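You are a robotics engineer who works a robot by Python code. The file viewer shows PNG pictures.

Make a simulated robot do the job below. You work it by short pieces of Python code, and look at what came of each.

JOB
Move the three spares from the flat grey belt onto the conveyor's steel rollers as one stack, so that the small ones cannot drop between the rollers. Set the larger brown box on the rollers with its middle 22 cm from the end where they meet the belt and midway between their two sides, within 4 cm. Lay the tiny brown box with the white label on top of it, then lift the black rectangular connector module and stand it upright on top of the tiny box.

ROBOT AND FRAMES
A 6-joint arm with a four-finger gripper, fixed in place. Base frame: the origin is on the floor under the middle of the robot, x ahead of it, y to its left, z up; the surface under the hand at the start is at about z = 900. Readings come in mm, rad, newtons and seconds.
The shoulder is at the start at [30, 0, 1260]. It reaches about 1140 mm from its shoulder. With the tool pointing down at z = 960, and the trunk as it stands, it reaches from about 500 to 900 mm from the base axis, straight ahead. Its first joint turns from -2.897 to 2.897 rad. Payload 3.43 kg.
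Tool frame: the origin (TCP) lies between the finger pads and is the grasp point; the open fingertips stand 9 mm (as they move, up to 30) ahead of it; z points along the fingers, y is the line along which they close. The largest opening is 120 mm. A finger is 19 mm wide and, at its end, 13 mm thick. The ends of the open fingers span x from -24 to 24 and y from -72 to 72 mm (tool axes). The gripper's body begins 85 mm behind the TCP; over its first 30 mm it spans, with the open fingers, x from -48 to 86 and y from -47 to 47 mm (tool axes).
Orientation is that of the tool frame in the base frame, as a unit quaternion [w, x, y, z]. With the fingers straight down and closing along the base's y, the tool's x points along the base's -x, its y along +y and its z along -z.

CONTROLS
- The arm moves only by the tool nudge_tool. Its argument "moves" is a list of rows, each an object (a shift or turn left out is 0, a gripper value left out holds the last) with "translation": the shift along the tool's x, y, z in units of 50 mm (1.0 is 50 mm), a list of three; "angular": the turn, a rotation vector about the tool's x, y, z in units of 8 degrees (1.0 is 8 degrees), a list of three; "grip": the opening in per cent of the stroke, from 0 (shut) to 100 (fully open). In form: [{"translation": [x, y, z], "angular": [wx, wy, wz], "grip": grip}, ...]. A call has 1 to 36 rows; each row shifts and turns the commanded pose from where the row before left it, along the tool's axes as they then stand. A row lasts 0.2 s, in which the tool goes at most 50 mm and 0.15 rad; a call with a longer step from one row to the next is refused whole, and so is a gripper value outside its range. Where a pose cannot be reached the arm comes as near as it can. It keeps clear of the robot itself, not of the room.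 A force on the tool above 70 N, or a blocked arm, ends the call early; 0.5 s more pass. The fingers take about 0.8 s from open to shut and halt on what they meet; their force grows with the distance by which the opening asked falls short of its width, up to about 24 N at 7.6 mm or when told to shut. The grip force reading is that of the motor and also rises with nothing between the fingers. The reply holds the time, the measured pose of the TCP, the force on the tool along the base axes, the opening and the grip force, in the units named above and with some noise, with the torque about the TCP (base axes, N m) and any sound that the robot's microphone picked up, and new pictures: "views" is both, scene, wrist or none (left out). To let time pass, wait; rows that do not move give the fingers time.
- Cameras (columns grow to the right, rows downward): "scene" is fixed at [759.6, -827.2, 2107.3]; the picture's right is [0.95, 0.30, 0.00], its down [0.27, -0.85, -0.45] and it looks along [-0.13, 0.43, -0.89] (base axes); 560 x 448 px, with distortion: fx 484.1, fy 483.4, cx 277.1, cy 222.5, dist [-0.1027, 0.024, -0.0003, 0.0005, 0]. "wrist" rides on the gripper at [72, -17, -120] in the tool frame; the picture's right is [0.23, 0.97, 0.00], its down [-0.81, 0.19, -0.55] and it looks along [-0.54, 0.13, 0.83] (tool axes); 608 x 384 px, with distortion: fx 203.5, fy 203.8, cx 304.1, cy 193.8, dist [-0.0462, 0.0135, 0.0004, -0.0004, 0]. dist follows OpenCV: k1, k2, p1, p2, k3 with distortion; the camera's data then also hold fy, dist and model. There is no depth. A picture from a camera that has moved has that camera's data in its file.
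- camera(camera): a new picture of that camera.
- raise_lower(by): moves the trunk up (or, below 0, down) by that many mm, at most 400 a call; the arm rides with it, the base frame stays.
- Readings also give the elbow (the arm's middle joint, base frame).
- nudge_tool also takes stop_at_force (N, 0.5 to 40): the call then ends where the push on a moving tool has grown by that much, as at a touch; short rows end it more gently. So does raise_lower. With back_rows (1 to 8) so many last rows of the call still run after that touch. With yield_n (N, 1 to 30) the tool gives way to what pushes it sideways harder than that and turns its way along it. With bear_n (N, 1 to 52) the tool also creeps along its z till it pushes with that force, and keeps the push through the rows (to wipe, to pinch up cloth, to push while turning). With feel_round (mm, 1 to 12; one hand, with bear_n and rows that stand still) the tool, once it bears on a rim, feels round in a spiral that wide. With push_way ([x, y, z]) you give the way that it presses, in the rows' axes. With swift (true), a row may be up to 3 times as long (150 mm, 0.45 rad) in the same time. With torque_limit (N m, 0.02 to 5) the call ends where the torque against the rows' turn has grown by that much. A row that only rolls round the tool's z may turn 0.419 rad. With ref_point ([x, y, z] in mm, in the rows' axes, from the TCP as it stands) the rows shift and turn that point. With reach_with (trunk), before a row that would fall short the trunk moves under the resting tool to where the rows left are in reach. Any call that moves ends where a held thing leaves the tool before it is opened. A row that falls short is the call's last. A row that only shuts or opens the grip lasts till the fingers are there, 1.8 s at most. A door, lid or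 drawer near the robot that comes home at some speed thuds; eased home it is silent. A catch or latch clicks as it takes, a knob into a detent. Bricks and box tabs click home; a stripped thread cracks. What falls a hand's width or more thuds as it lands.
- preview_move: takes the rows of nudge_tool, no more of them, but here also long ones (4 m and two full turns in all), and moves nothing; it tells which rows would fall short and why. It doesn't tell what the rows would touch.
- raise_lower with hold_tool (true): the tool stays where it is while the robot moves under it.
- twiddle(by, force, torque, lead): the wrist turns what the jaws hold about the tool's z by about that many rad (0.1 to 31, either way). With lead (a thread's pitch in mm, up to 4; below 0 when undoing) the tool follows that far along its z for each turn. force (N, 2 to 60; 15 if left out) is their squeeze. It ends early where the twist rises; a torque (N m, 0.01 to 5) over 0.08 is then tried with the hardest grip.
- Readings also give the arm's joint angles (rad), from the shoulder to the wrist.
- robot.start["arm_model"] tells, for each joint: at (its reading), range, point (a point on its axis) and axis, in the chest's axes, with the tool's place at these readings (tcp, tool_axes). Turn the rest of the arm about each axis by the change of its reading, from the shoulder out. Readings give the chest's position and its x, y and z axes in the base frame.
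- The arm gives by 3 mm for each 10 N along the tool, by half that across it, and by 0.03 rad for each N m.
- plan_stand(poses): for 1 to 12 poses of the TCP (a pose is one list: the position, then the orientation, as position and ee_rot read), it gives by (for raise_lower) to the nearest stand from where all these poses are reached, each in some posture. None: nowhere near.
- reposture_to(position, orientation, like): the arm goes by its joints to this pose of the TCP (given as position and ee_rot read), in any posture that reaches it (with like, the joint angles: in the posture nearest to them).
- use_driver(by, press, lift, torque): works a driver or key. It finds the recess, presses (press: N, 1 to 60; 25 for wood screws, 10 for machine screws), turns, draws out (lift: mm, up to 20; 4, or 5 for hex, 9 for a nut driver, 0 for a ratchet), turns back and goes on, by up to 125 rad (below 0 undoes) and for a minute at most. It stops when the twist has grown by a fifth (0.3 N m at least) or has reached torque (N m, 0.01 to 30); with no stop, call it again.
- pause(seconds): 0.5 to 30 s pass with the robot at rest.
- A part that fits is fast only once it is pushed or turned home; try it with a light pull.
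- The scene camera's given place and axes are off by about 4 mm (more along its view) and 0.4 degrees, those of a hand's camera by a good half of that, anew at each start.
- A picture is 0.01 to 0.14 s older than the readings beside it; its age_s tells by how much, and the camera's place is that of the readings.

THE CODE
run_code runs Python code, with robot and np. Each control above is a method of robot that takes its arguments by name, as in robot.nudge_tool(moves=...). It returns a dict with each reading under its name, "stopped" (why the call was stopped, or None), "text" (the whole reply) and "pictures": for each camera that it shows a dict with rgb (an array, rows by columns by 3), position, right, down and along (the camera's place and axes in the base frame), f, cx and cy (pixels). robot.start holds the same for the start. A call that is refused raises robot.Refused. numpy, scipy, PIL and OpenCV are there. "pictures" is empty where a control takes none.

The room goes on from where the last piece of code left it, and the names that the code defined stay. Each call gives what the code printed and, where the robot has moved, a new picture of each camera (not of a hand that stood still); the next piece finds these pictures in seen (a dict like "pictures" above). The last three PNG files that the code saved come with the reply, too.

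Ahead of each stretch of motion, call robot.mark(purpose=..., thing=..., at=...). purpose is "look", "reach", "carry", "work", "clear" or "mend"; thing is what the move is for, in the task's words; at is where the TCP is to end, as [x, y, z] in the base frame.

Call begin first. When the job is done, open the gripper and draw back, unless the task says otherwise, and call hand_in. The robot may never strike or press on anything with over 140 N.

Request:
begin()

```text
The code runs in /workdir/runs/start0.
time_s: 0.0
position: [164.7, -328.0, 1239.8]
ee_rot: [0.0, 0.0, 1.0, 0.0]
contact_force: [1.0, -0.4, -0.6]
torque: [-0.01, -0.03, -0.03]
grip_width: 119.5
finger_force: 0.1
joint angles: [1.183, -0.201, 0.0, 2.072, 0.0, 1.571, -1.183]
elbow: [-2.5, 77.8, 1669.0]
trunk travel left (down, up): [-247.0, 293.0]
chest position: [1.3, -0.1, 1259.5]
chest axes: [[1.0, 0.0002, -0.0007], [-0.0002, 1.0, 0.0003], [0.0007, -0.0003, 1.0]]
at 0 s; pictures: scene, wrist
```

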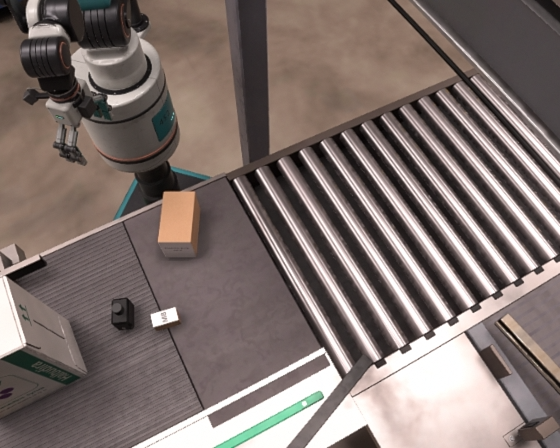

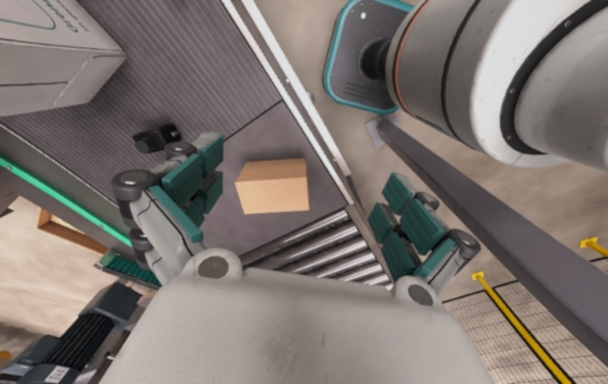

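```python
import cv2, json
from PIL import Image
s=robot.start
print(s.keys())
for k,v in s.items():
    if k not in('pictures',): print(k,v)
for c,p in s['pictures'].items():
    print(c,{k:v for k,v in p.items() if k!='rgb'})
def crop(p,box,sc,name):
    im=Image.fromarray(p['rgb'] if isinstance(p,dict) else p).crop(box)
    im=im.resize((im.width*sc,im.height*sc),Image.BICUBIC); im.save(name)
crop(s['pictures']['scene'],(0,0,560,448),2,'a.png')
crop(s['pictures']['scene'],(90,170,250,350),6,'b.png')
crop(s['pictures']['wrist'],(0,0,608,384),2,'c.png')
```

```text
dict_keys(['stopped', 'text', 'time_s', 'position', 'ee_rot', 'contact_force', 'torque', 'grip_width', 'finger_force', 'joint angles', 'elbow', 'trunk travel left (down, up)', 'chest position', 'chest axes', 'pictures', 'arm_model'])
stopped None
text time_s: 0.0
position: [164.7, -328.0, 1239.8]
ee_rot: [0.0, 0.0, 1.0, 0.0]
contact_force: [1.0, -0.4, -0.6]
torque: [-0.01, -0.03, -0.03]
grip_width: 119.5
finger_force: 0.1
joint angles: [1.183, -0.201, 0.0, 2.072, 0.0, 1.571, -1.183]
elbow: [-2.5, 77.8, 1669.0]
trunk travel left (down, up): [-247.0, 293.0]
chest position: [1.3, -0.1, 1259.5]
chest axes: [[1.0, 0.0002, -0.0007], [-0.0002, 1.0, 0.0003], [0.0007, -0.0003, 1.0]]
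time_s 0.0
position [164.7, -328.0, 1239.8]
ee_rot [0.0, 0.0, 1.0, 0.0]
contact_force [1.0, -0.4, -0.6]
torque [-0.01, -0.03, -0.03]
grip_width 119.5
finger_force 0.1
joint angles [1.183, -0.201, 0.0, 2.072, 0.0, 1.571, -1.183]
elbow [-2.5, 77.8, 1669.0]
trunk travel left (down, up) [-247.0, 293.0]
chest position [1.3, -0.1, 1259.5]
chest axes [[1.0, 0.0002, -0.0007], [-0.0002, 1.0, 0.0003], [0.0007, -0.0003, 1.0]]
arm_model {'at': [1.18281, -0.20036, 0.0, 2.07188, 0.0, 1.5708, -1.18298], 'range': [[-2.86234, 2.86234], [-0.90757, 1.46608], [0.0, 0.0], [0.48869, 2.9147], [-2.86234, 2.86234], [-2.00713, 2.00713], [-3.00197, 3.00197]], 'point': [[29.2, 0.3, -174.2], [29.1, 0.3, 0.8], [19.6, 23.3, 123.0], [-2.5, 77.1, 408.4], [125.1, -234.7, 224.1], [162.9, -327.3, 224.1], [162.9, -327.3, 159.1]], 'axis': [[0.0007, -0.0003, -1.0], [0.0, 0.0, 0.0], [0.0, 0.0, 0.0], [0.0, 0.0, 0.0], [0.3783, -0.9257, 0.0005], [0.9257, 0.3783, 0.0005], [0.0007, -0.0003, -1.0]], 'slides': [False, False, False, False, False, False, False], 'tcp': [163.0, -327.4, -18.9], 'tool_axes': [[-1.0, -0.0002, -0.0007], [-0.0002, 1.0, -0.0003], [0.0007, -0.0003, -1.0]]}
scene {'position': array([ 759.6, -827.2, 2107.3]), 'right': array([0.9548, 0.2972, 0.    ]), 'down': array([ 0.265 , -0.8513, -0.4528]), 'along': array([-0.1346,  0.4323, -0.8916]), 'f': 484.1, 'cx': 277.1, 'cy': 222.5, 'fy': 483.4, 'dist': array([-0.1027,  0.024 , -0.0003,  0.0005,  0.    ]), 'model': 'radial', 'age_s': 0.026}
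wrist {'position': array([  93.6, -346.4, 1359.7]), 'right': array([-2.312e-01,  9.729e-01,  4.000e-04]), 'down': array([0.8118, 0.1927, 0.5514]), 'along': array([ 0.5364,  0.1277, -0.8343]), 'f': 203.5, 'cx': 304.1, 'cy': 193.8, 'fy': 203.8, 'dist': array([-0.0462,  0.0135,  0.0004, -0.0004,  0.    ]), 'model': 'radial', 'age_s': 0.033}
at 0 s; pictures: a.png, b.png, c.png
```

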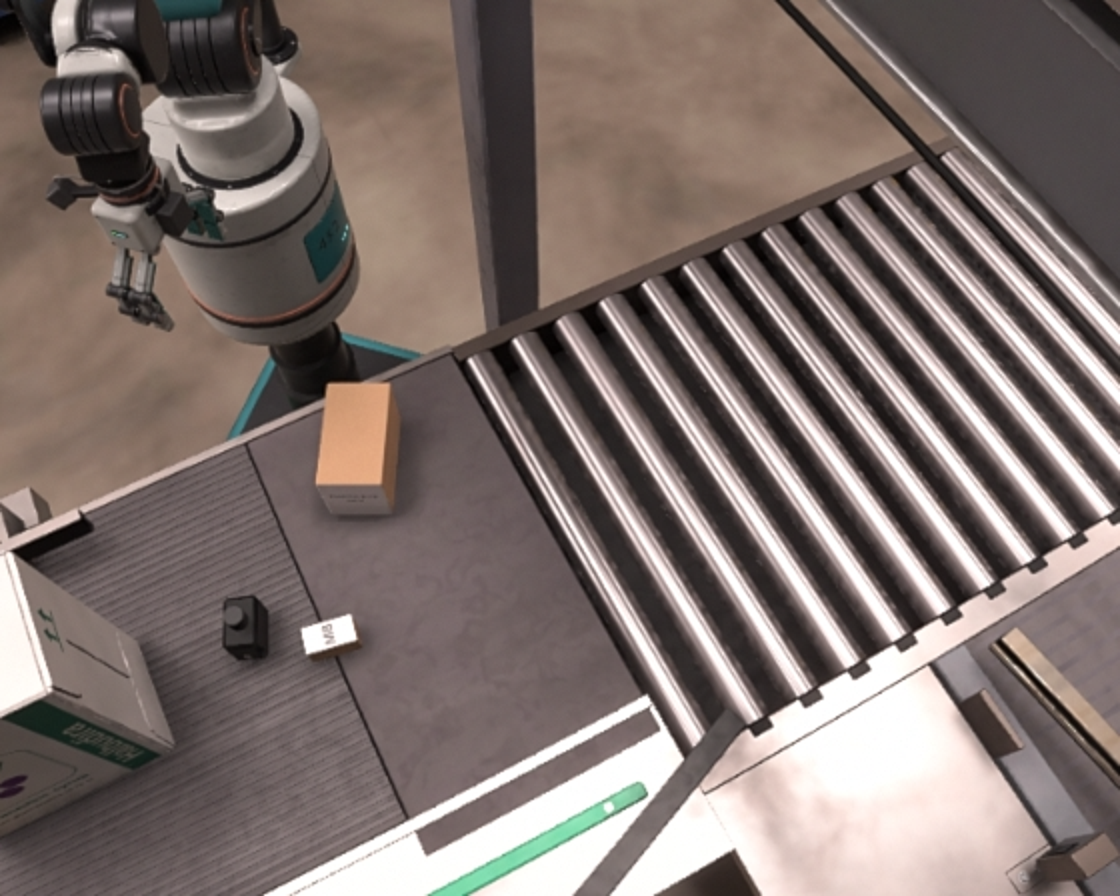

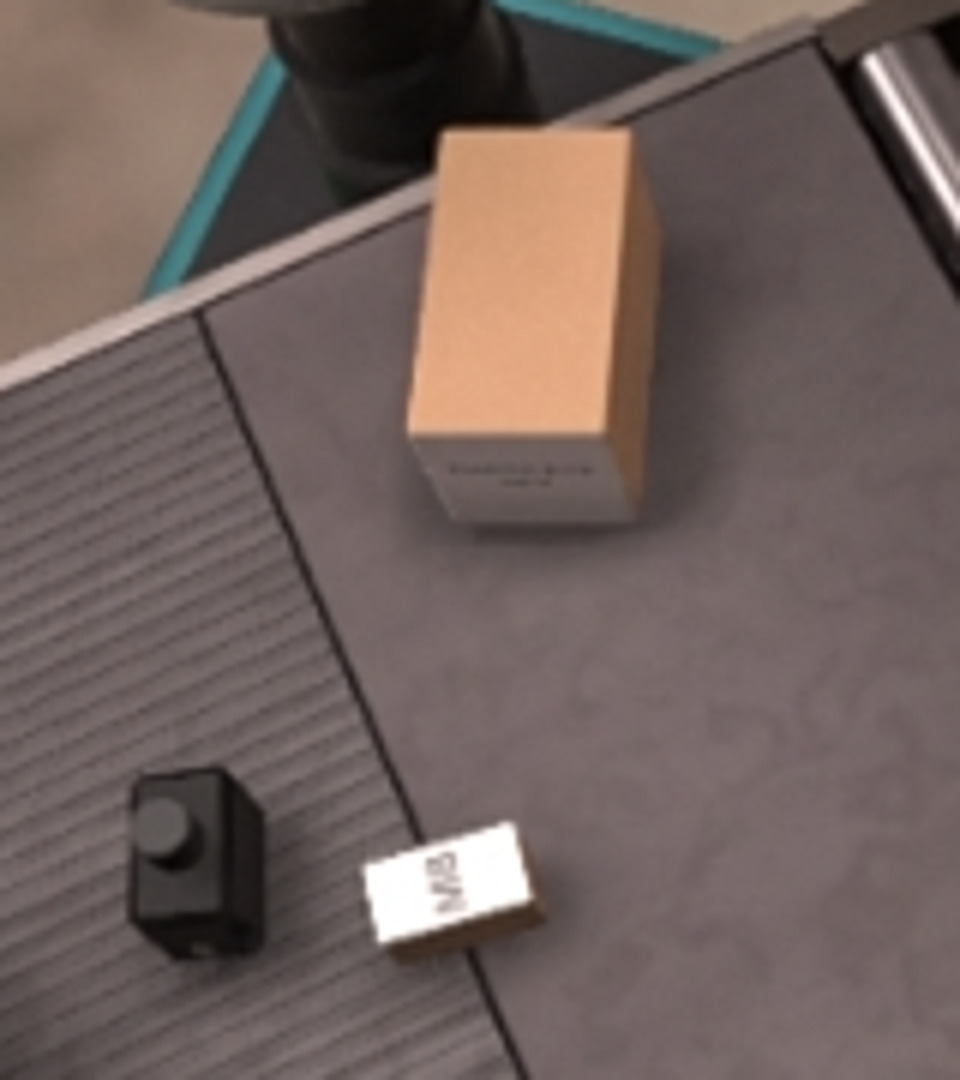

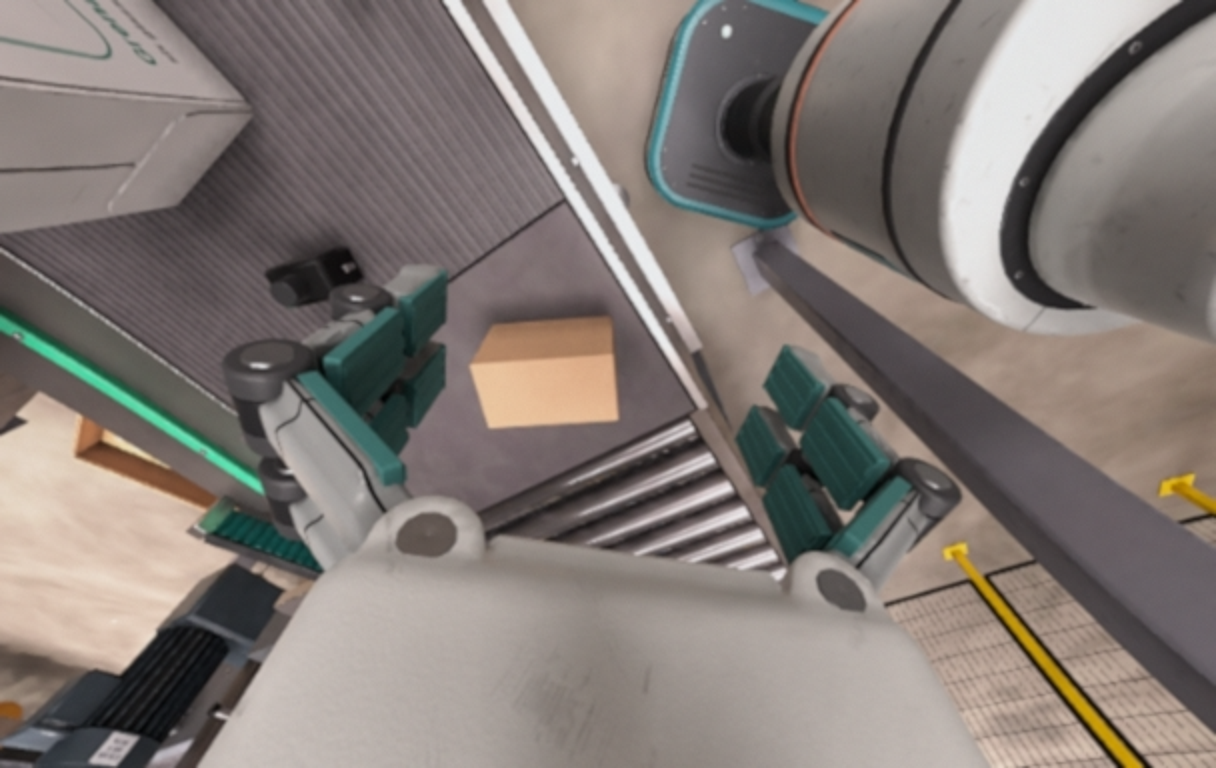

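```python
from scipy.spatial.transform import Rotation as Rot, Slerp
from scipy.optimize import least_squares
from PIL import ImageDraw
def Kmat(p): return np.array([[p['f'],0,p['cx']],[0,p['fy'],p['cy']],[0,0,1.]])
def Rcam(p): return np.array([p['right'],p['down'],p['along']])
def ray(p,uv):
    x=cv2.undistortPointsIter(np.array([[uv]],float),Kmat(p),np.array(p['dist'],float),None,None,(3,50,1e-9))[0,0]
    d=Rcam(p).T@np.array([x[0],x[1],1.]); return np.array(p['position'],float),d/np.linalg.norm(d)
def onz(p,uv,z):
    o,d=ray(p,uv); return o+d*(z-o[2])/d[2]
def proj(p,P):
    P=np.atleast_2d(np.array(P,float)); c=(P-p['position'])@Rcam(p).T
    return cv2.projectPoints(c,np.zeros(3),np.zeros(3),Kmat(p),np.array(p['dist'],float))[0][:,0]
def tri(*obs):
    A=np.zeros((3,3));b=np.zeros(3)
    for p,uv in obs:
        o,d=ray(p,uv);M=np.eye(3)-np.outer(d,d);A+=M;b+=M@o
    P=np.linalg.solve(A,b)
    return P.round(1),[ (proj(p,P)[0]-uv).round(1) for p,uv in obs]
def avg(cam,n=6):
    ps=[robot.camera(camera=cam)['pictures'][cam] for i in range(n)]
    p=dict(ps[-1]); p['rgb']=np.mean([q['rgb'] for q in ps],0).round().astype(np.uint8)
    for k in('position','right','down','along'): p[k]=np.mean([q[k] for q in ps],0)
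    return p
def zoom(p,box,sc,name,gamma=1.0,lines=(),step=10):
    a=p['rgb'].astype(float)/255; a=(a**gamma*255).astype(np.uint8)
    im=Image.fromarray(a).crop(box); im=im.resize((im.width*sc,im.height*sc),Image.BICUBIC)
    d=ImageDraw.Draw(im)
    T=lambda u,v:((u-box[0]+.5)*sc,(v-box[1]+.5)*sc)
    for u in range(-(-box[0]//step)*step,box[2],step):
        x=T(u,0)[0]; d.line([(x,0),(x,8)],fill='yellow'); d.text((x+2,8),str(u),fill='yellow')
        for v in range(-(-box[1]//step)*step,box[3],step):
            x,y=T(u,v); d.ellipse([x-1,y-1,x+1,y+1],fill='cyan')
    for v in range(-(-box[1]//step)*step,box[3],step):
        y=T(0,v)[1]; d.line([(0,y),(8,y)],fill='yellow'); d.text((10,y-5),str(v),fill='yellow')
    for L in lines:
        A,B=np.array(L[0],float),np.array(L[1],float)
        uv=proj(p,[A+(B-A)*t for t in np.linspace(0,1,12)])
        d.line([T(*q) for q in uv],fill=L[2] if len(L)>2 else 'lime')
    im.save(name)
S0=avg('scene');W0=avg('wrist')
zoom(S0,(140,160,280,270),8,'a.png')
zoom(W0,(220,90,400,290),6,'b.png')
zoom(S0,(100,285,190,345),12,'c.png',gamma=.6)
```

```text
at 0 s; pictures: a.png, b.png, c.png
```

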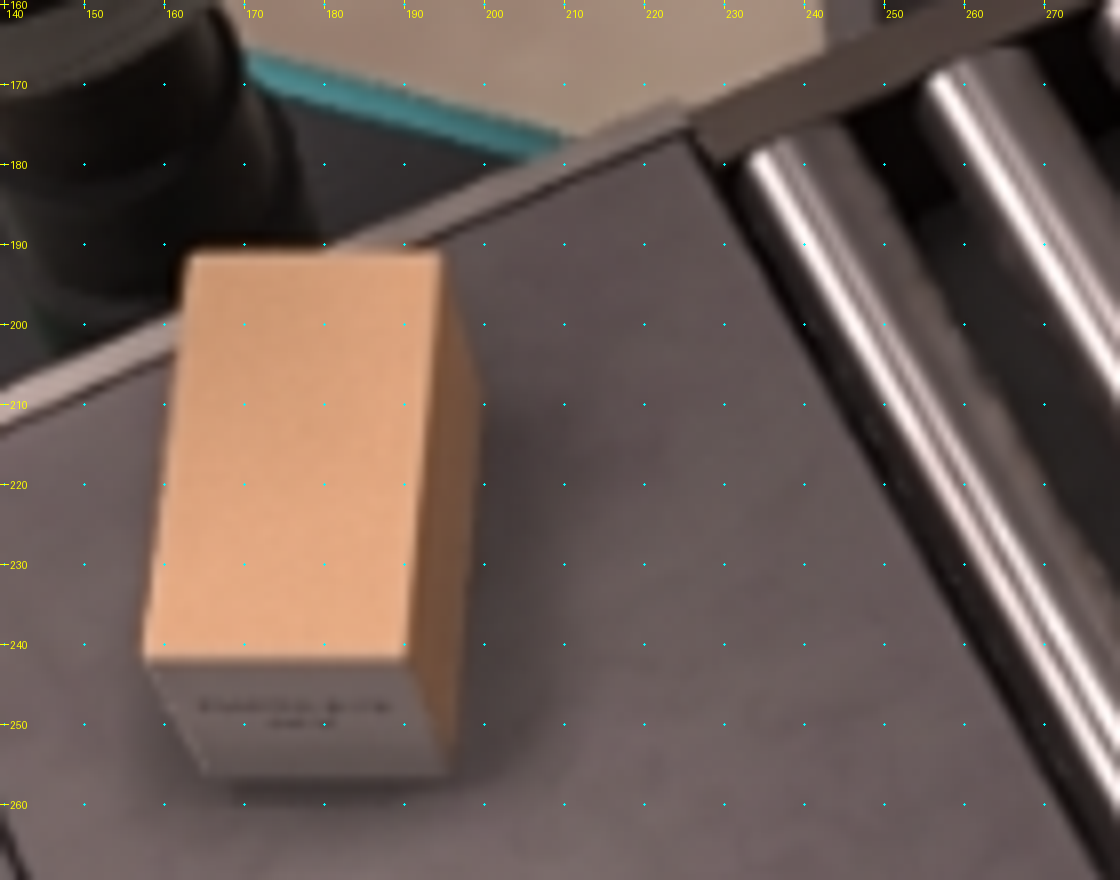

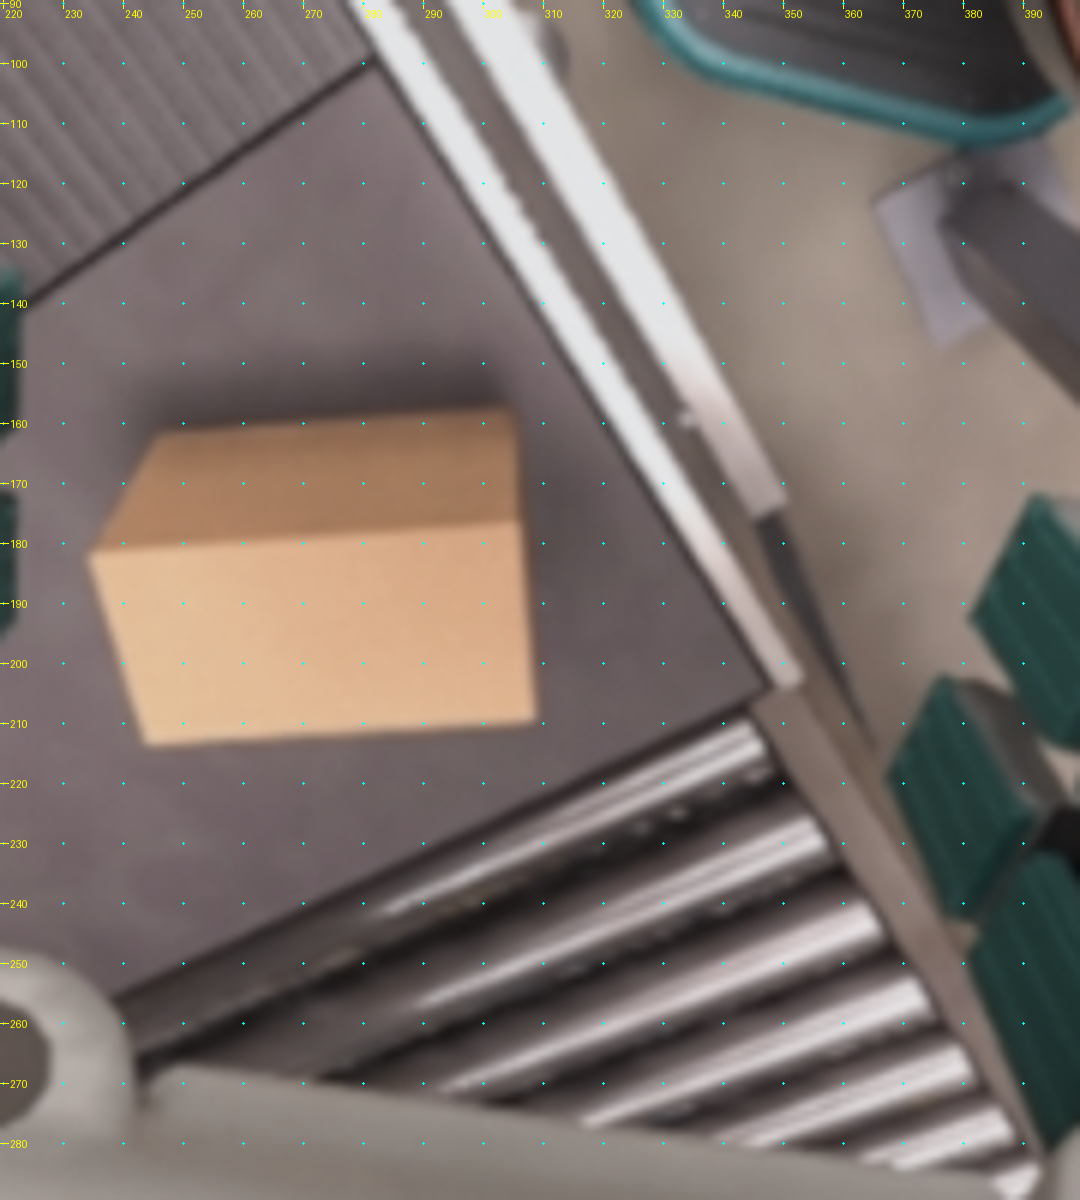

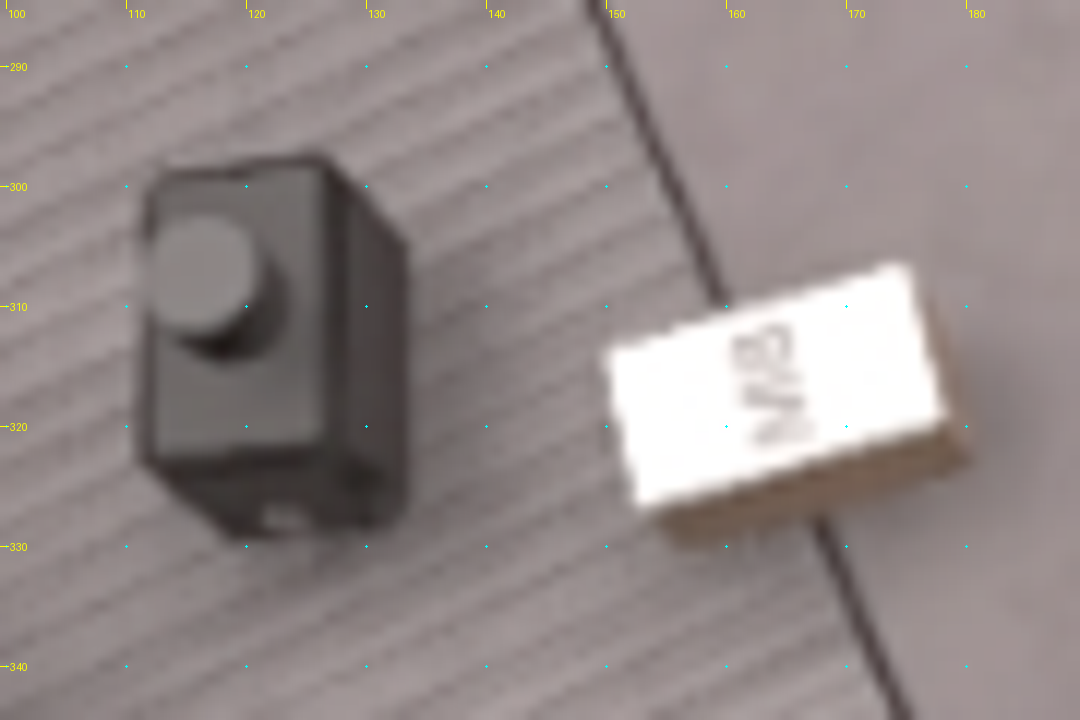

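```python
np.set_printoptions(suppress=True,precision=2,linewidth=150)
pr=[((163,191),(306,176.3)),((194.6,191),(309,209.5)),((190.2,241.8),(243.6,213.5)),((157.2,241.8),(234.2,181.8))]
C=[]
for a,b in pr:
    r=tri((S0,a),(W0,b));print(r);C.append(r[0])
C=np.array(C);print(C.mean(0),[np.linalg.norm(C[i]-C[i-1]) for i in range(4)])
print('belt corner',tri((S0,(225.3,176.5)),(W0,(346.5,204))))
print('seam',tri((S0,(122.7,222)),(W0,(282,99.5))))
for uv in[(165.3,256.3),(195.8,256.3),(200,208)]: print(onz(S0,uv,900))
for uv in[(245.5,162),(305,157.5)]: print(onz(W0,uv,900))
def topview(p,z,x0,x1,y0,y1,res,name,grid=100,gamma=1):
    xs=np.arange(x0,x1,res);ys=np.arange(y1,y0,-res)
    X,Y=np.meshgrid(xs,ys);P=np.stack([X,Y,X*0+z],-1).reshape(-1,3).astype(float)
    c=(P-p['position'])@Rcam(p).T
    x=c[:,0]/c[:,2];y=c[:,1]/c[:,2];r2=x*x+y*y;k1,k2,p1,p2,k3=p['dist'];f=1+k1*r2+k2*r2*r2
    u=p['f']*(x*f+2*p1*x*y+p2*(r2+2*x*x))+p['cx'];v=p['fy']*(y*f+p1*(r2+2*y*y)+2*p2*x*y)+p['cy']
    u[c[:,2]<=0]=-10
    a=((p['rgb']/255.)**gamma*255).astype(np.uint8)
    im=Image.fromarray(cv2.remap(a,u.reshape(X.shape).astype('f'),v.reshape(X.shape).astype('f'),cv2.INTER_CUBIC))
    d=ImageDraw.Draw(im)
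    for gx in range(-(-x0//grid)*grid,x1,grid):
        d.text(((gx-x0)/res+2,2),str(gx),fill='yellow')
        for gy in range(-(-y0//grid)*grid,y1,grid):
            a,b=(gx-x0)/res,(y1-gy)/res;d.ellipse([a-1.5,b-1.5,a+1.5,b+1.5],fill='cyan');d.text((2,b-5),str(gy),fill='yellow')
    im.save(name);return im
topview(S0,900,-100,1400,-900,450,1.25,'a.png')
topview(W0,900,-100,1400,-900,450,1.25,'b.png')
zoom(S0,(300,300,480,410),6,'c.png')
```

```text
(array([ 278. , -297.5, 1011.1]), [array([-0.3,  0.4]), array([0.6, 0.4])])
(array([ 357.6, -271.4, 1008.4]), [array([-0.3,  0.5]), array([0.5, 0.4])])
(array([ 401.8, -411. , 1008.1]), [array([-0.1,  0.1]), array([0.1, 0.1])])
(array([ 322.9, -435.7, 1009.2]), [array([ 0.2, -0.1]), array([-0.3, -0.2])])
[ 340.08 -353.9  1009.2 ] [np.float64(145.32329476033772), np.float64(83.81324477670582), np.float64(146.4304954577427), np.float64(82.68319055285666)]
belt corner (array([ 389.7, -152.5,  910.7]), [array([-0.5,  1.3]), array([1.2, 0.8])])
seam (array([ 167.4, -375.1,  914.7]), [array([ 0.2, -0.1]), array([-0.3, -0.3])])
[ 317.88 -430.67  900.  ]
[ 397.5 -405.6  900. ]
[ 353.84 -262.83  900.  ]
[ 331.2  -438.24  900.  ]
[ 286.09 -298.27  900.  ]
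at 0 s; pictures: a.png, b.png, c.png
```

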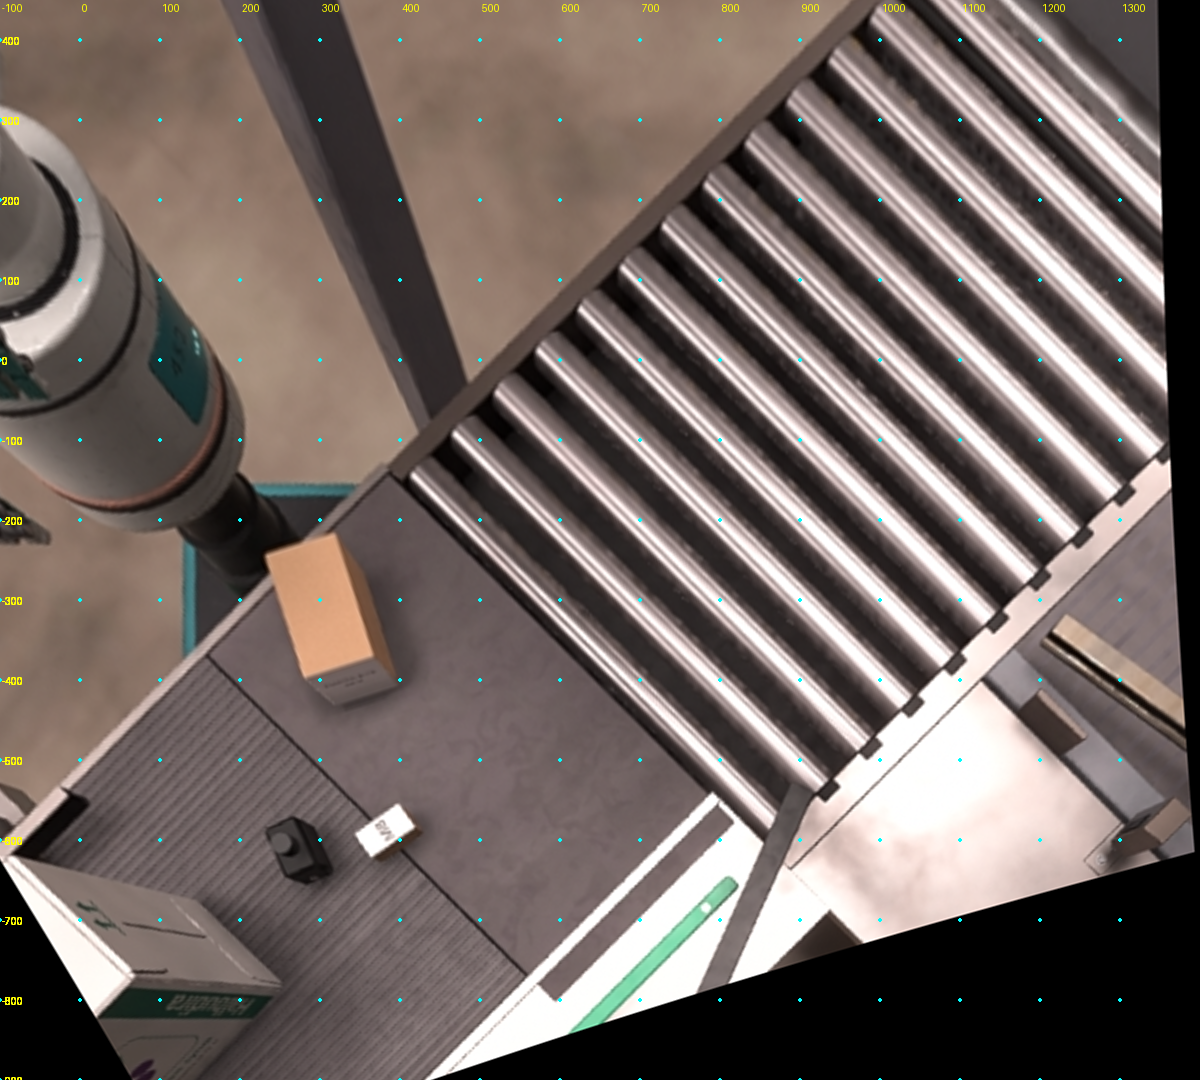

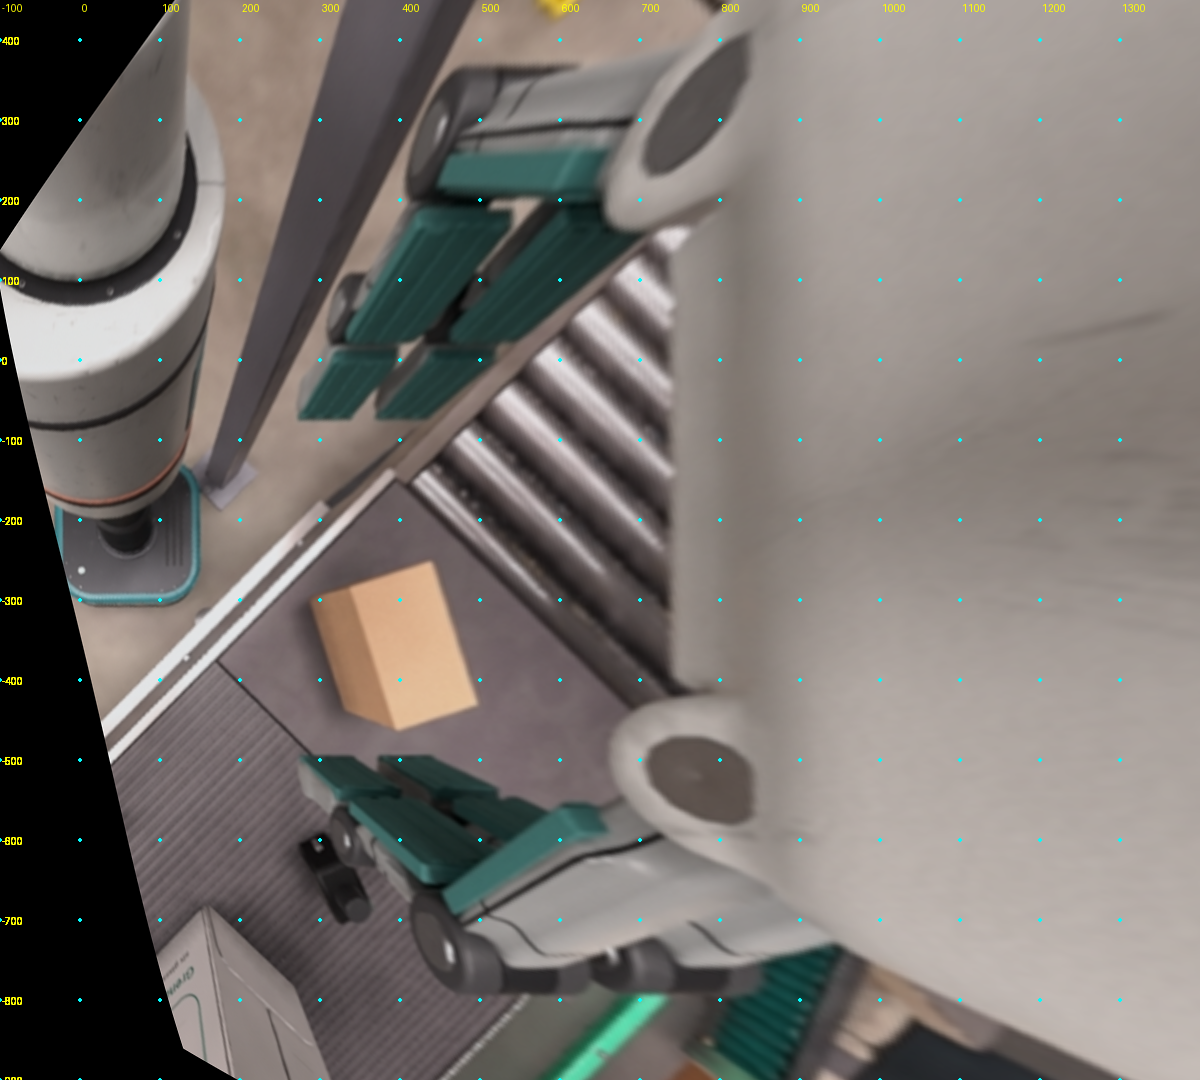

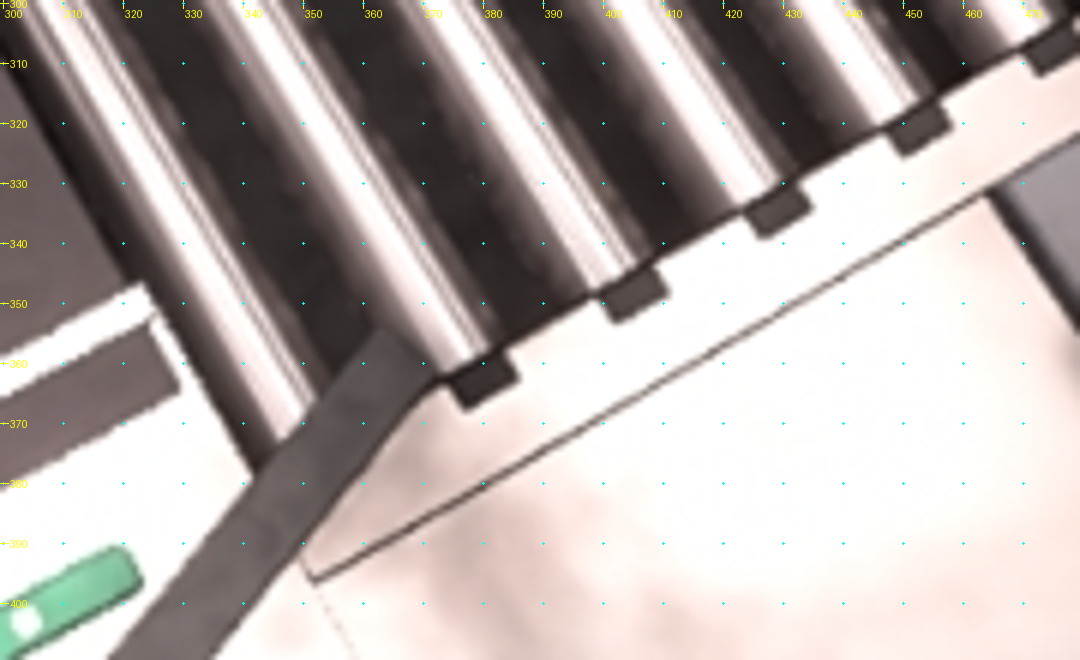

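```python
eu=np.array([1,1,0])/2**.5;ev=np.array([1,-1,0])/2**.5
UV=lambda P:np.array([P@eu,P@ev,P[2]])
for z in(900,908):
    print('z',z)
    for n,uv in [('belt corner',(225.3,176.5)),('belt edge far',(319,347)),('frame start',(226,175)),('frame start2',(229.5,179.5)),('frame far corner',(351.5,396.5)),('frame far edge',(464,331.5)),('r1 near',(238,177)),('r2 near',(261,167.5)),('r2 far',(377,360)),('r3 far',(402,346)),('r4 far',(427,331.5)),('r5',(450,318)),('b2',(379.5,362.5)),('b3',(404.5,348)),('b4',(429,334)),('b5',(452.5,320.5))]:
        print(n,UV(onz(S0,uv,z)))
for uv in[(365,123),(376,147),(379,128),(386,122)]: print('post',onz(W0,uv,0))
for z in(930,935):
  T=np.array([onz(S0,uv,z) for uv in[(150,313.7),(175,306.5),(178.3,319.3),(152.8,326.7)]]);print(T,T.mean(0),[np.linalg.norm(T[i]-T[i-1]) for i in range(4)])
print([onz(S0,uv,905) for uv in[(156,330.5),(180.7,323)]])
zoom(W0,(120,110,200,170),12,'a.png',gamma=.55)
def convview(p,z,u0,u1,v0,v1,res,name,grid=50,gamma=1):
    R=Rot.from_euler('z',-45,degrees=True).as_matrix()
    q=dict(p)
    for k in('position','right','down','along'):q[k]=R@p[k]
    return topview(q,z,u0,u1,-v1,-v0,res,name,grid,gamma)
convview(S0,895,50,700,300,1150,.8,'b.png',gamma=.7)
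```

```text
z 900
belt corner [172.9  373.55 900.  ]
belt edge far [167.65 936.07 900.  ]
frame start [176.93 369.76 900.  ]
frame start2 [179.45 388.78 900.  ]
frame far corner [ 177.21 1076.82  900.  ]
frame far edge [ 514.48 1078.36  900.  ]
r1 near [205.29 392.62 900.  ]
r2 near [280.25 394.39 900.  ]
r2 far [ 278.26 1031.92  900.  ]
r3 far [ 352.59 1032.44  900.  ]
r4 far [ 429.88 1032.21  900.  ]
r5 [ 503.48 1031.9   900.  ]
b2 [ 280.41 1040.07  900.  ]
b3 [ 355.34 1039.67  900.  ]
b4 [ 430.68 1040.    900.  ]
b5 [ 505.32 1040.45  900.  ]
z 908
belt corner [171.44 378.51 908.  ]
belt edge far [166.22 937.3  908.  ]
frame start [175.44 374.74 908.  ]
frame start2 [177.95 393.64 908.  ]
frame far corner [ 175.72 1077.12  908.  ]
frame far edge [ 510.75 1078.65  908.  ]
r1 near [203.62 397.45 908.  ]
r2 near [278.08 399.21 908.  ]
r2 far [ 276.1  1032.51  908.  ]
r3 far [ 349.94 1033.04  908.  ]
r4 far [ 426.71 1032.8   908.  ]
r5 [ 499.83 1032.5   908.  ]
b2 [ 278.24 1040.62  908.  ]
b3 [ 352.67 1040.22  908.  ]
b4 [ 427.51 1040.55  908.  ]
b5 [ 501.65 1040.99  908.  ]
post [333.9  122.23   0.  ]
post [469.54 261.12   0.  ]
post [341.9  225.99   0.  ]
post [294.35 254.6    0.  ]
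[[ 353.23 -597.35  930.  ]
 [ 406.5  -560.48  930.  ]
 [ 427.06 -588.75  930.  ]
 [ 373.33 -625.94  930.  ]] [ 390.03 -593.13  930.  ] [np.float64(34.949941246393415), np.float64(64.78384255991557), np.float64(34.961047954217705), np.float64(65.3446862318752)]
[[ 354.95 -598.32  935.  ]
 [ 408.   -561.61  935.  ]
 [ 428.48 -589.77  935.  ]
 [ 374.97 -626.79  935.  ]] [ 391.6  -594.12  935.  ] [np.float64(34.80150864108295), np.float64(64.50870520087416), np.float64(34.81256817865408), np.float64(65.06716696647183)]
[array([ 376.83, -628.2 ,  905.  ]), array([ 429.5 , -590.79,  905.  ])]
at 0 s; pictures: a.png, b.png
```

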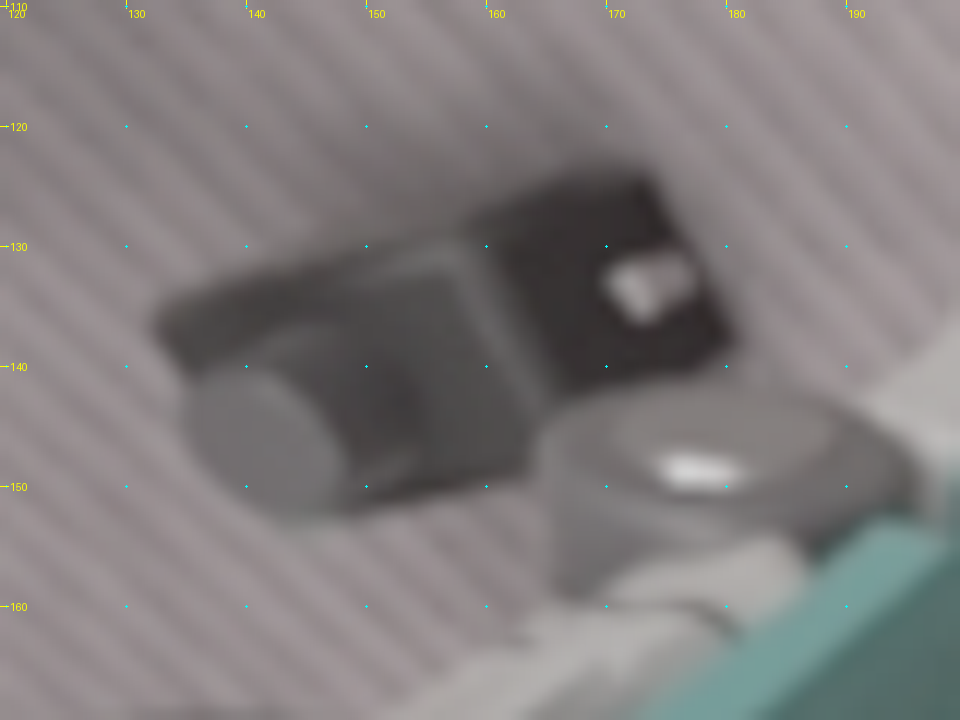

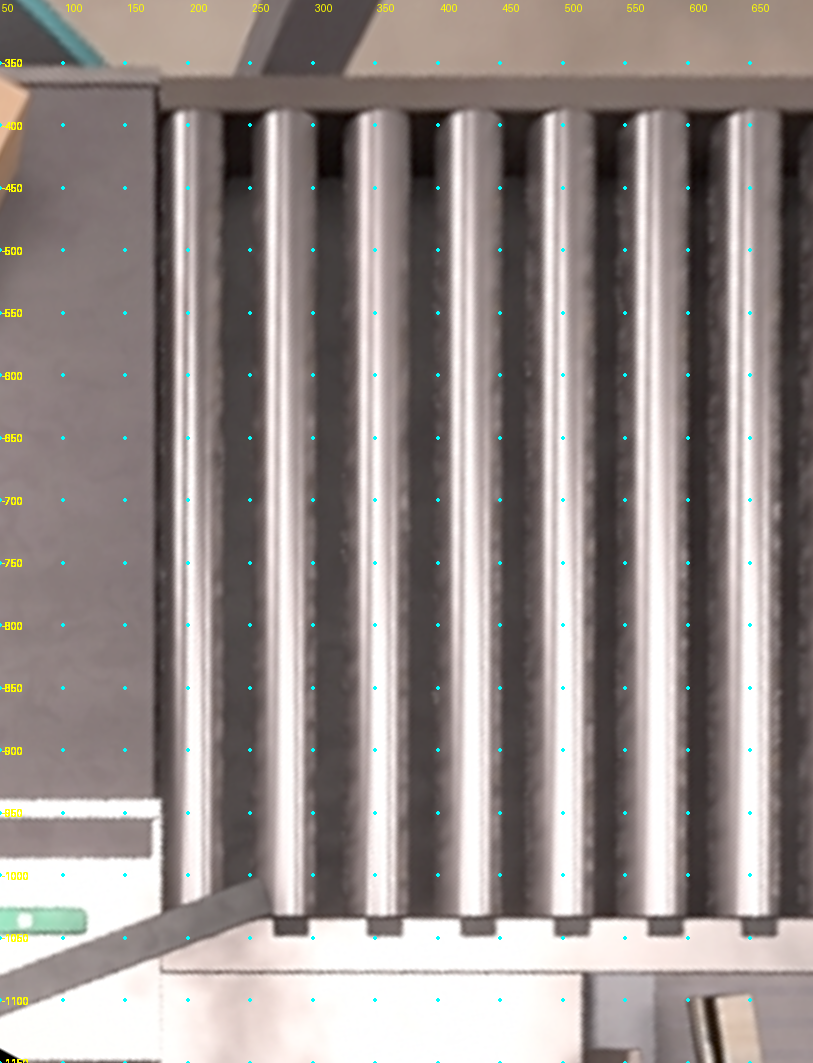

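```python
print('gland',tri((S0,(116.5,307.3)),(W0,(141.3,146.5))))
print('corner',tri((S0,(111.5,299)),(W0,(158,130))))
M=np.array([onz(S0,uv,962) for uv in[(111.3,298.6),(127.8,297),(127.3,322),(110.8,323.2)]]);print(M,M.mean(0),[np.linalg.norm(M[i]-M[i-1]) for i in range(4)])
R0=Rot.from_quat([0,1,0,0])
def Rpsi(psi): return Rot.from_euler('z',psi,degrees=True)*R0
def wq(R): q=R.as_quat(); return [q[3],q[0],q[1],q[2]]
def Rof(r): q=r['ee_rot']; return Rot.from_quat([q[1],q[2],q[3],q[0]])
poses=[[340,-354,975,*wq(Rpsi(-72))],[340,-354,1080,*wq(Rpsi(-72))],[783,-229,970,*wq(Rpsi(-135))],[783,-229,1200,*wq(Rpsi(-135))],[392,-594,935,*wq(Rpsi(-145))],[280,-620,945,*wq(Rpsi(-68))]]
print(robot.plan_stand(poses=[[float(x) for x in p] for p in poses]))
from scipy.interpolate import BSpline
last=robot.start
def plan(ctrl,psi,grip=None,vmax=42,wmax=.14,turn=(0,1),start=None,gspan=(0,1),g0=None,nmin=3):
    """smooth path from the present pose along a B-spline through control points"""
    p0,Ra=(np.array(last['position'],float),Rof(last)) if start is None else start
    P=np.array([p0]+[np.array(c,float) for c in ctrl]);k=min(2,len(P)-1)
    t=np.r_[[0]*k,np.linspace(0,1,len(P)-k+1),[1]*k];c=BSpline(t,P,k)(np.linspace(0,1,500))
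    L=np.r_[0,np.cumsum(np.linalg.norm(np.diff(c,axis=0),axis=1))]
    Rb=Rpsi(psi) if np.isscalar(psi) else psi
    sl=Slerp([0,1],Rot.concatenate([Ra,Rb]))
    def prof(x,a=.22):
        x=np.clip(x,0,1);v=1/(1-a)
        return np.where(x<a,v*x*x/2/a,np.where(x>1-a,1-v*(1-x)**2/2/a,v*(x-a/2)))
    for n in range(nmin,37):
        x=np.linspace(0,1,n+1);s=prof(x)*L[-1]
        Q=np.stack([np.interp(s,L,c[:,i]) for i in range(3)],1)
        Rs=sl(np.clip(prof((x-turn[0])/(turn[1]-turn[0])),0,1))
        dw=[(Rs[i].inv()*Rs[i+1]).as_rotvec() for i in range(n)]
        if np.linalg.norm(np.diff(Q,axis=0),axis=1).max()<=vmax and np.linalg.norm(dw,axis=1).max()<=wmax:break
    rows=[]
    for i in range(n):
        r={'translation':(Rs[i].inv().apply(Q[i+1]-Q[i])/50).tolist(),'angular':(np.degrees(dw[i])/8).tolist()}
        if grip is not None and x[i+1]>=gspan[0]: r['grip']=grip
        rows.append(r)
    return rows
def psiof(r):
    R=Rof(r)*R0.inv(); return R.as_euler('ZYX',degrees=True)
def do(rows,**k):
    global last
    last=robot.nudge_tool(moves=rows,**k)
    print(len(rows),'rows | pos',last['position'],'ypr',psiof(last),'F',last['contact_force'],'T',last['torque'],'w',last['grip_width'],'ff',last['finger_force'],'stop',last['stopped'])
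    print('   ',last['text'].split('\n')[-1], {k:v for k,v in last.items() if 'sound' in k})
    return last
r1=plan([(320,-351,1170),(340,-354,1075)],-72)
r2=plan([(340,-354,975)],-72,start=(np.array([340,-354,1075.]),Rpsi(-72)))
print(len(r1),robot.preview_move(moves=r1+r2)['text'])
```

```text
gland (array([ 293.3, -619.1,  994.9]), [array([ 0.9, -0.4]), array([-1.1, -0.9])])
corner (array([ 262.9, -598.5,  971.1]), [array([ 1.2, -0.5]), array([-1.6, -1.3])])
[[ 255.51 -598.08  962.  ]
 [ 293.64 -581.36  962.  ]
 [ 319.31 -640.11  962.  ]
 [ 281.6  -655.59  962.  ]] [ 287.51 -618.79  962.  ] [np.float64(63.1598665790654), np.float64(41.63179407388431), np.float64(64.11162952016385), np.float64(40.76155650549053)]
{'stopped': None, 'text': 'by: 0.0', 'by': 0.0, 'pictures': {}}
12 every row is in reach
at 0 s; pictures: scene, wrist
```

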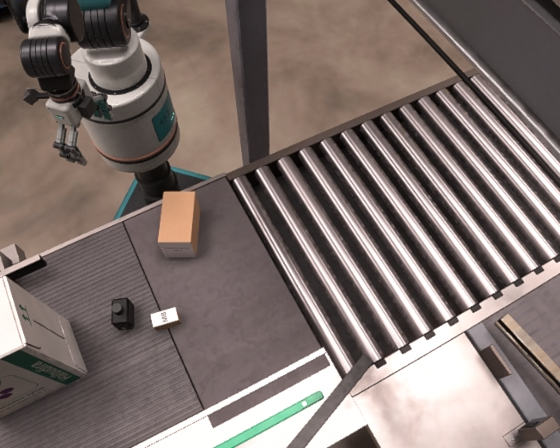

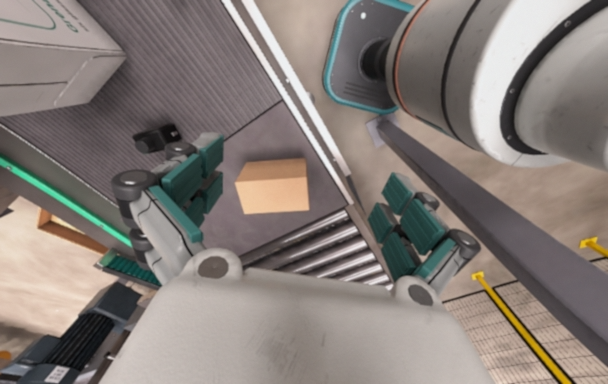

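```python
robot.mark(purpose='reach',thing='larger brown box',at=[340,-354,975])
do(r1)
W1=avg('wrist',4)
def boxlines(c,ang,L,Wd,z0,z1,col='lime'):
    a=np.radians(ang);e=np.array([np.cos(a),np.sin(a)]);n=np.array([-e[1],e[0]])
    q=[np.array(c[:2])+e*L/2*i+n*Wd/2*j for i,j in[(1,1),(1,-1),(-1,-1),(-1,1)]]
    o=[]
    for i in range(4): o+=[([*q[i],z1],[*q[i-1],z1],col),([*q[i],z0],[*q[i-1],z0],'red'),([*q[i],z0],[*q[i],z1],col)]
    return o
zoom(W1,(180,60,440,290),4,'a.png',lines=boxlines((340,-354),-72,146,83,908,1009),step=20)
```

```text
12 rows | pos [339.5, -352.9, 1076.1] ypr [-72.18   0.3   -0.36] F [-0.2, -0.1, 0.1] T [-0.02, 0.0, 0.0] w 119.5 ff 0.1 stop None
    chest axes: [[1.0, 0.0, -0.0017], [0.0, 1.0, 0.0009], [0.0017, -0.0009, 1.0]] {}
at 4 s; pictures: scene, wrist, a.png
```

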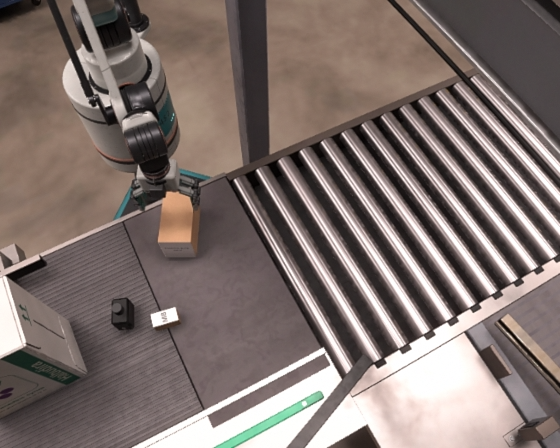

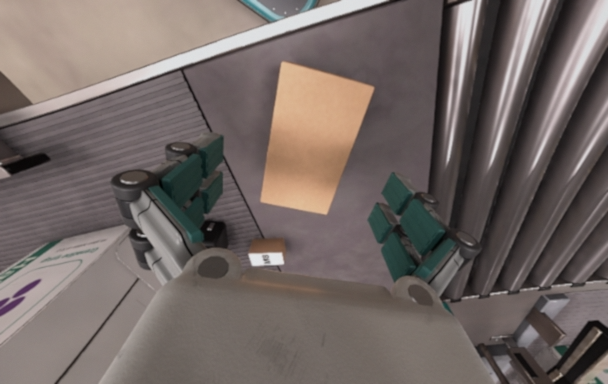

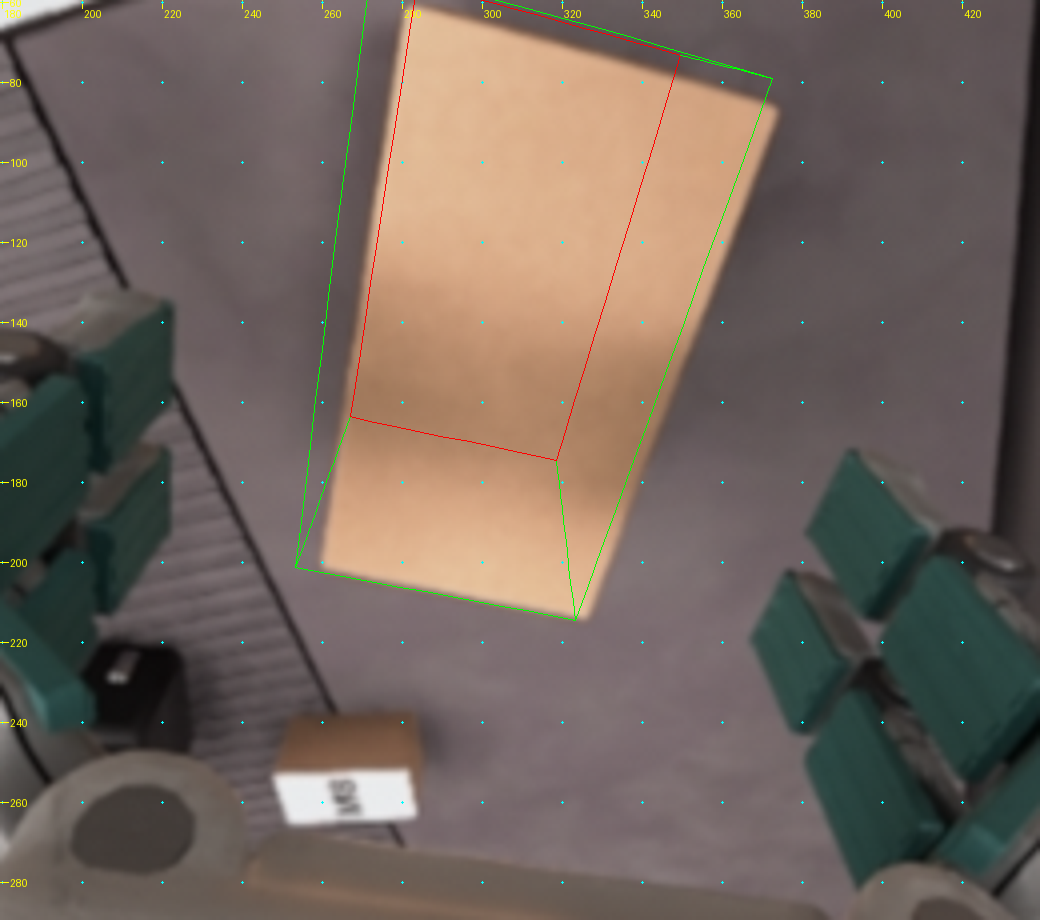

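```python
w1=[(281.2,61.3),(374.3,86.3),(326.5,214.5),(259.8,201.7)]
for use in(0,1):
    C=[]
    for (a,b),c in zip(pr,w1):
        r=tri((W0,b),(W1,c),*([(S0,a)] if use else []));print(r);C.append(r[0])
    C=np.array(C);print(C.mean(0),[np.linalg.norm(C[i]-C[i-1]) for i in range(4)])
print('seam',tri((W0,(282,99.5)),(W1,(181.5,69))))
for a,b in zip([(150,313.7),(175,306.5),(178.3,319.3),(152.8,326.7)],[(247.8,252.5),(282,251.5),(283.8,264),(251.2,265.5)]):
    print('tiny',tri((S0,a),(W1,b)))
print([onz(W1,uv,900) for uv in[(253.5,238.5),(284,237.5)]])
convview(W1,895,50,700,300,1150,.8,'b.png',gamma=.7)
zoom(W1,(400,0,608,320),3,'c.png',step=20,gamma=.7)
```

```text
(array([ 285.4, -298.7,  996.6]), [array([-1. ,  0.1]), array([ 0.5, -2.6])])
(array([ 364.2, -272.6,  999.3]), [array([-0.8,  0. ]), array([ 0.9, -2.2])])
(array([ 408.9, -413. , 1000.8]), [array([-0.2,  0.3]), array([-0.2, -0.6])])
(array([ 330. , -438.2, 1000.4]), [array([-0.4,  0.3]), array([-0.2, -0.9])])
[ 347.12 -355.62  999.27] [np.float64(146.50546064908298), np.float64(83.05383796068668), np.float64(147.35162028291373), np.float64(82.82759202101674)]
(array([ 281.5, -298.4, 1010.3]), [array([-0.3,  1.7]), array([-5.6, -6.4]), array([0.8, 1.2])])
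(array([ 358.9, -273.1, 1010.1]), [array([-0.4,  1.2]), array([-0.6, -4.2]), array([-0.2,  0.8])])
(array([ 403.3, -410.4, 1007.9]), [array([0.3, 0.6]), array([-2.3, -0.2]), array([0.6, 0.1])])
(array([ 325.6, -435.2, 1007.9]), [array([0.1, 0.6]), array([-3.8, -0.6]), array([1.3, 0.2])])
[ 342.33 -354.27 1009.05] [np.float64(143.7525999764874), np.float64(81.43027692449532), np.float64(144.31732397740748), np.float64(81.56181704694912)]
seam (array([ 170.8, -376.5,  899.1]), [array([-0.5,  0.1]), array([-0.1, -1. ])])
tiny (array([ 363.1, -599.2,  946.7]), [array([ 1.7, -0. ]), array([-2.4,  0.2])])
tiny (array([ 415.4, -562.5,  947.4]), [array([ 1.6, -0.3]), array([-2.2,  0.2])])
tiny (array([ 435.1, -590.9,  948.1]), [array([ 1.3, -0.2]), array([-1.7,  0.2])])
tiny (array([ 383. , -627.8,  948.7]), [array([ 1.5, -0. ]), array([-2. ,  0.2])])
[array([ 371.94, -606.78,  900.  ]), array([ 424.13, -571.18,  900.  ])]
at 4 s; pictures: b.png, c.png
```

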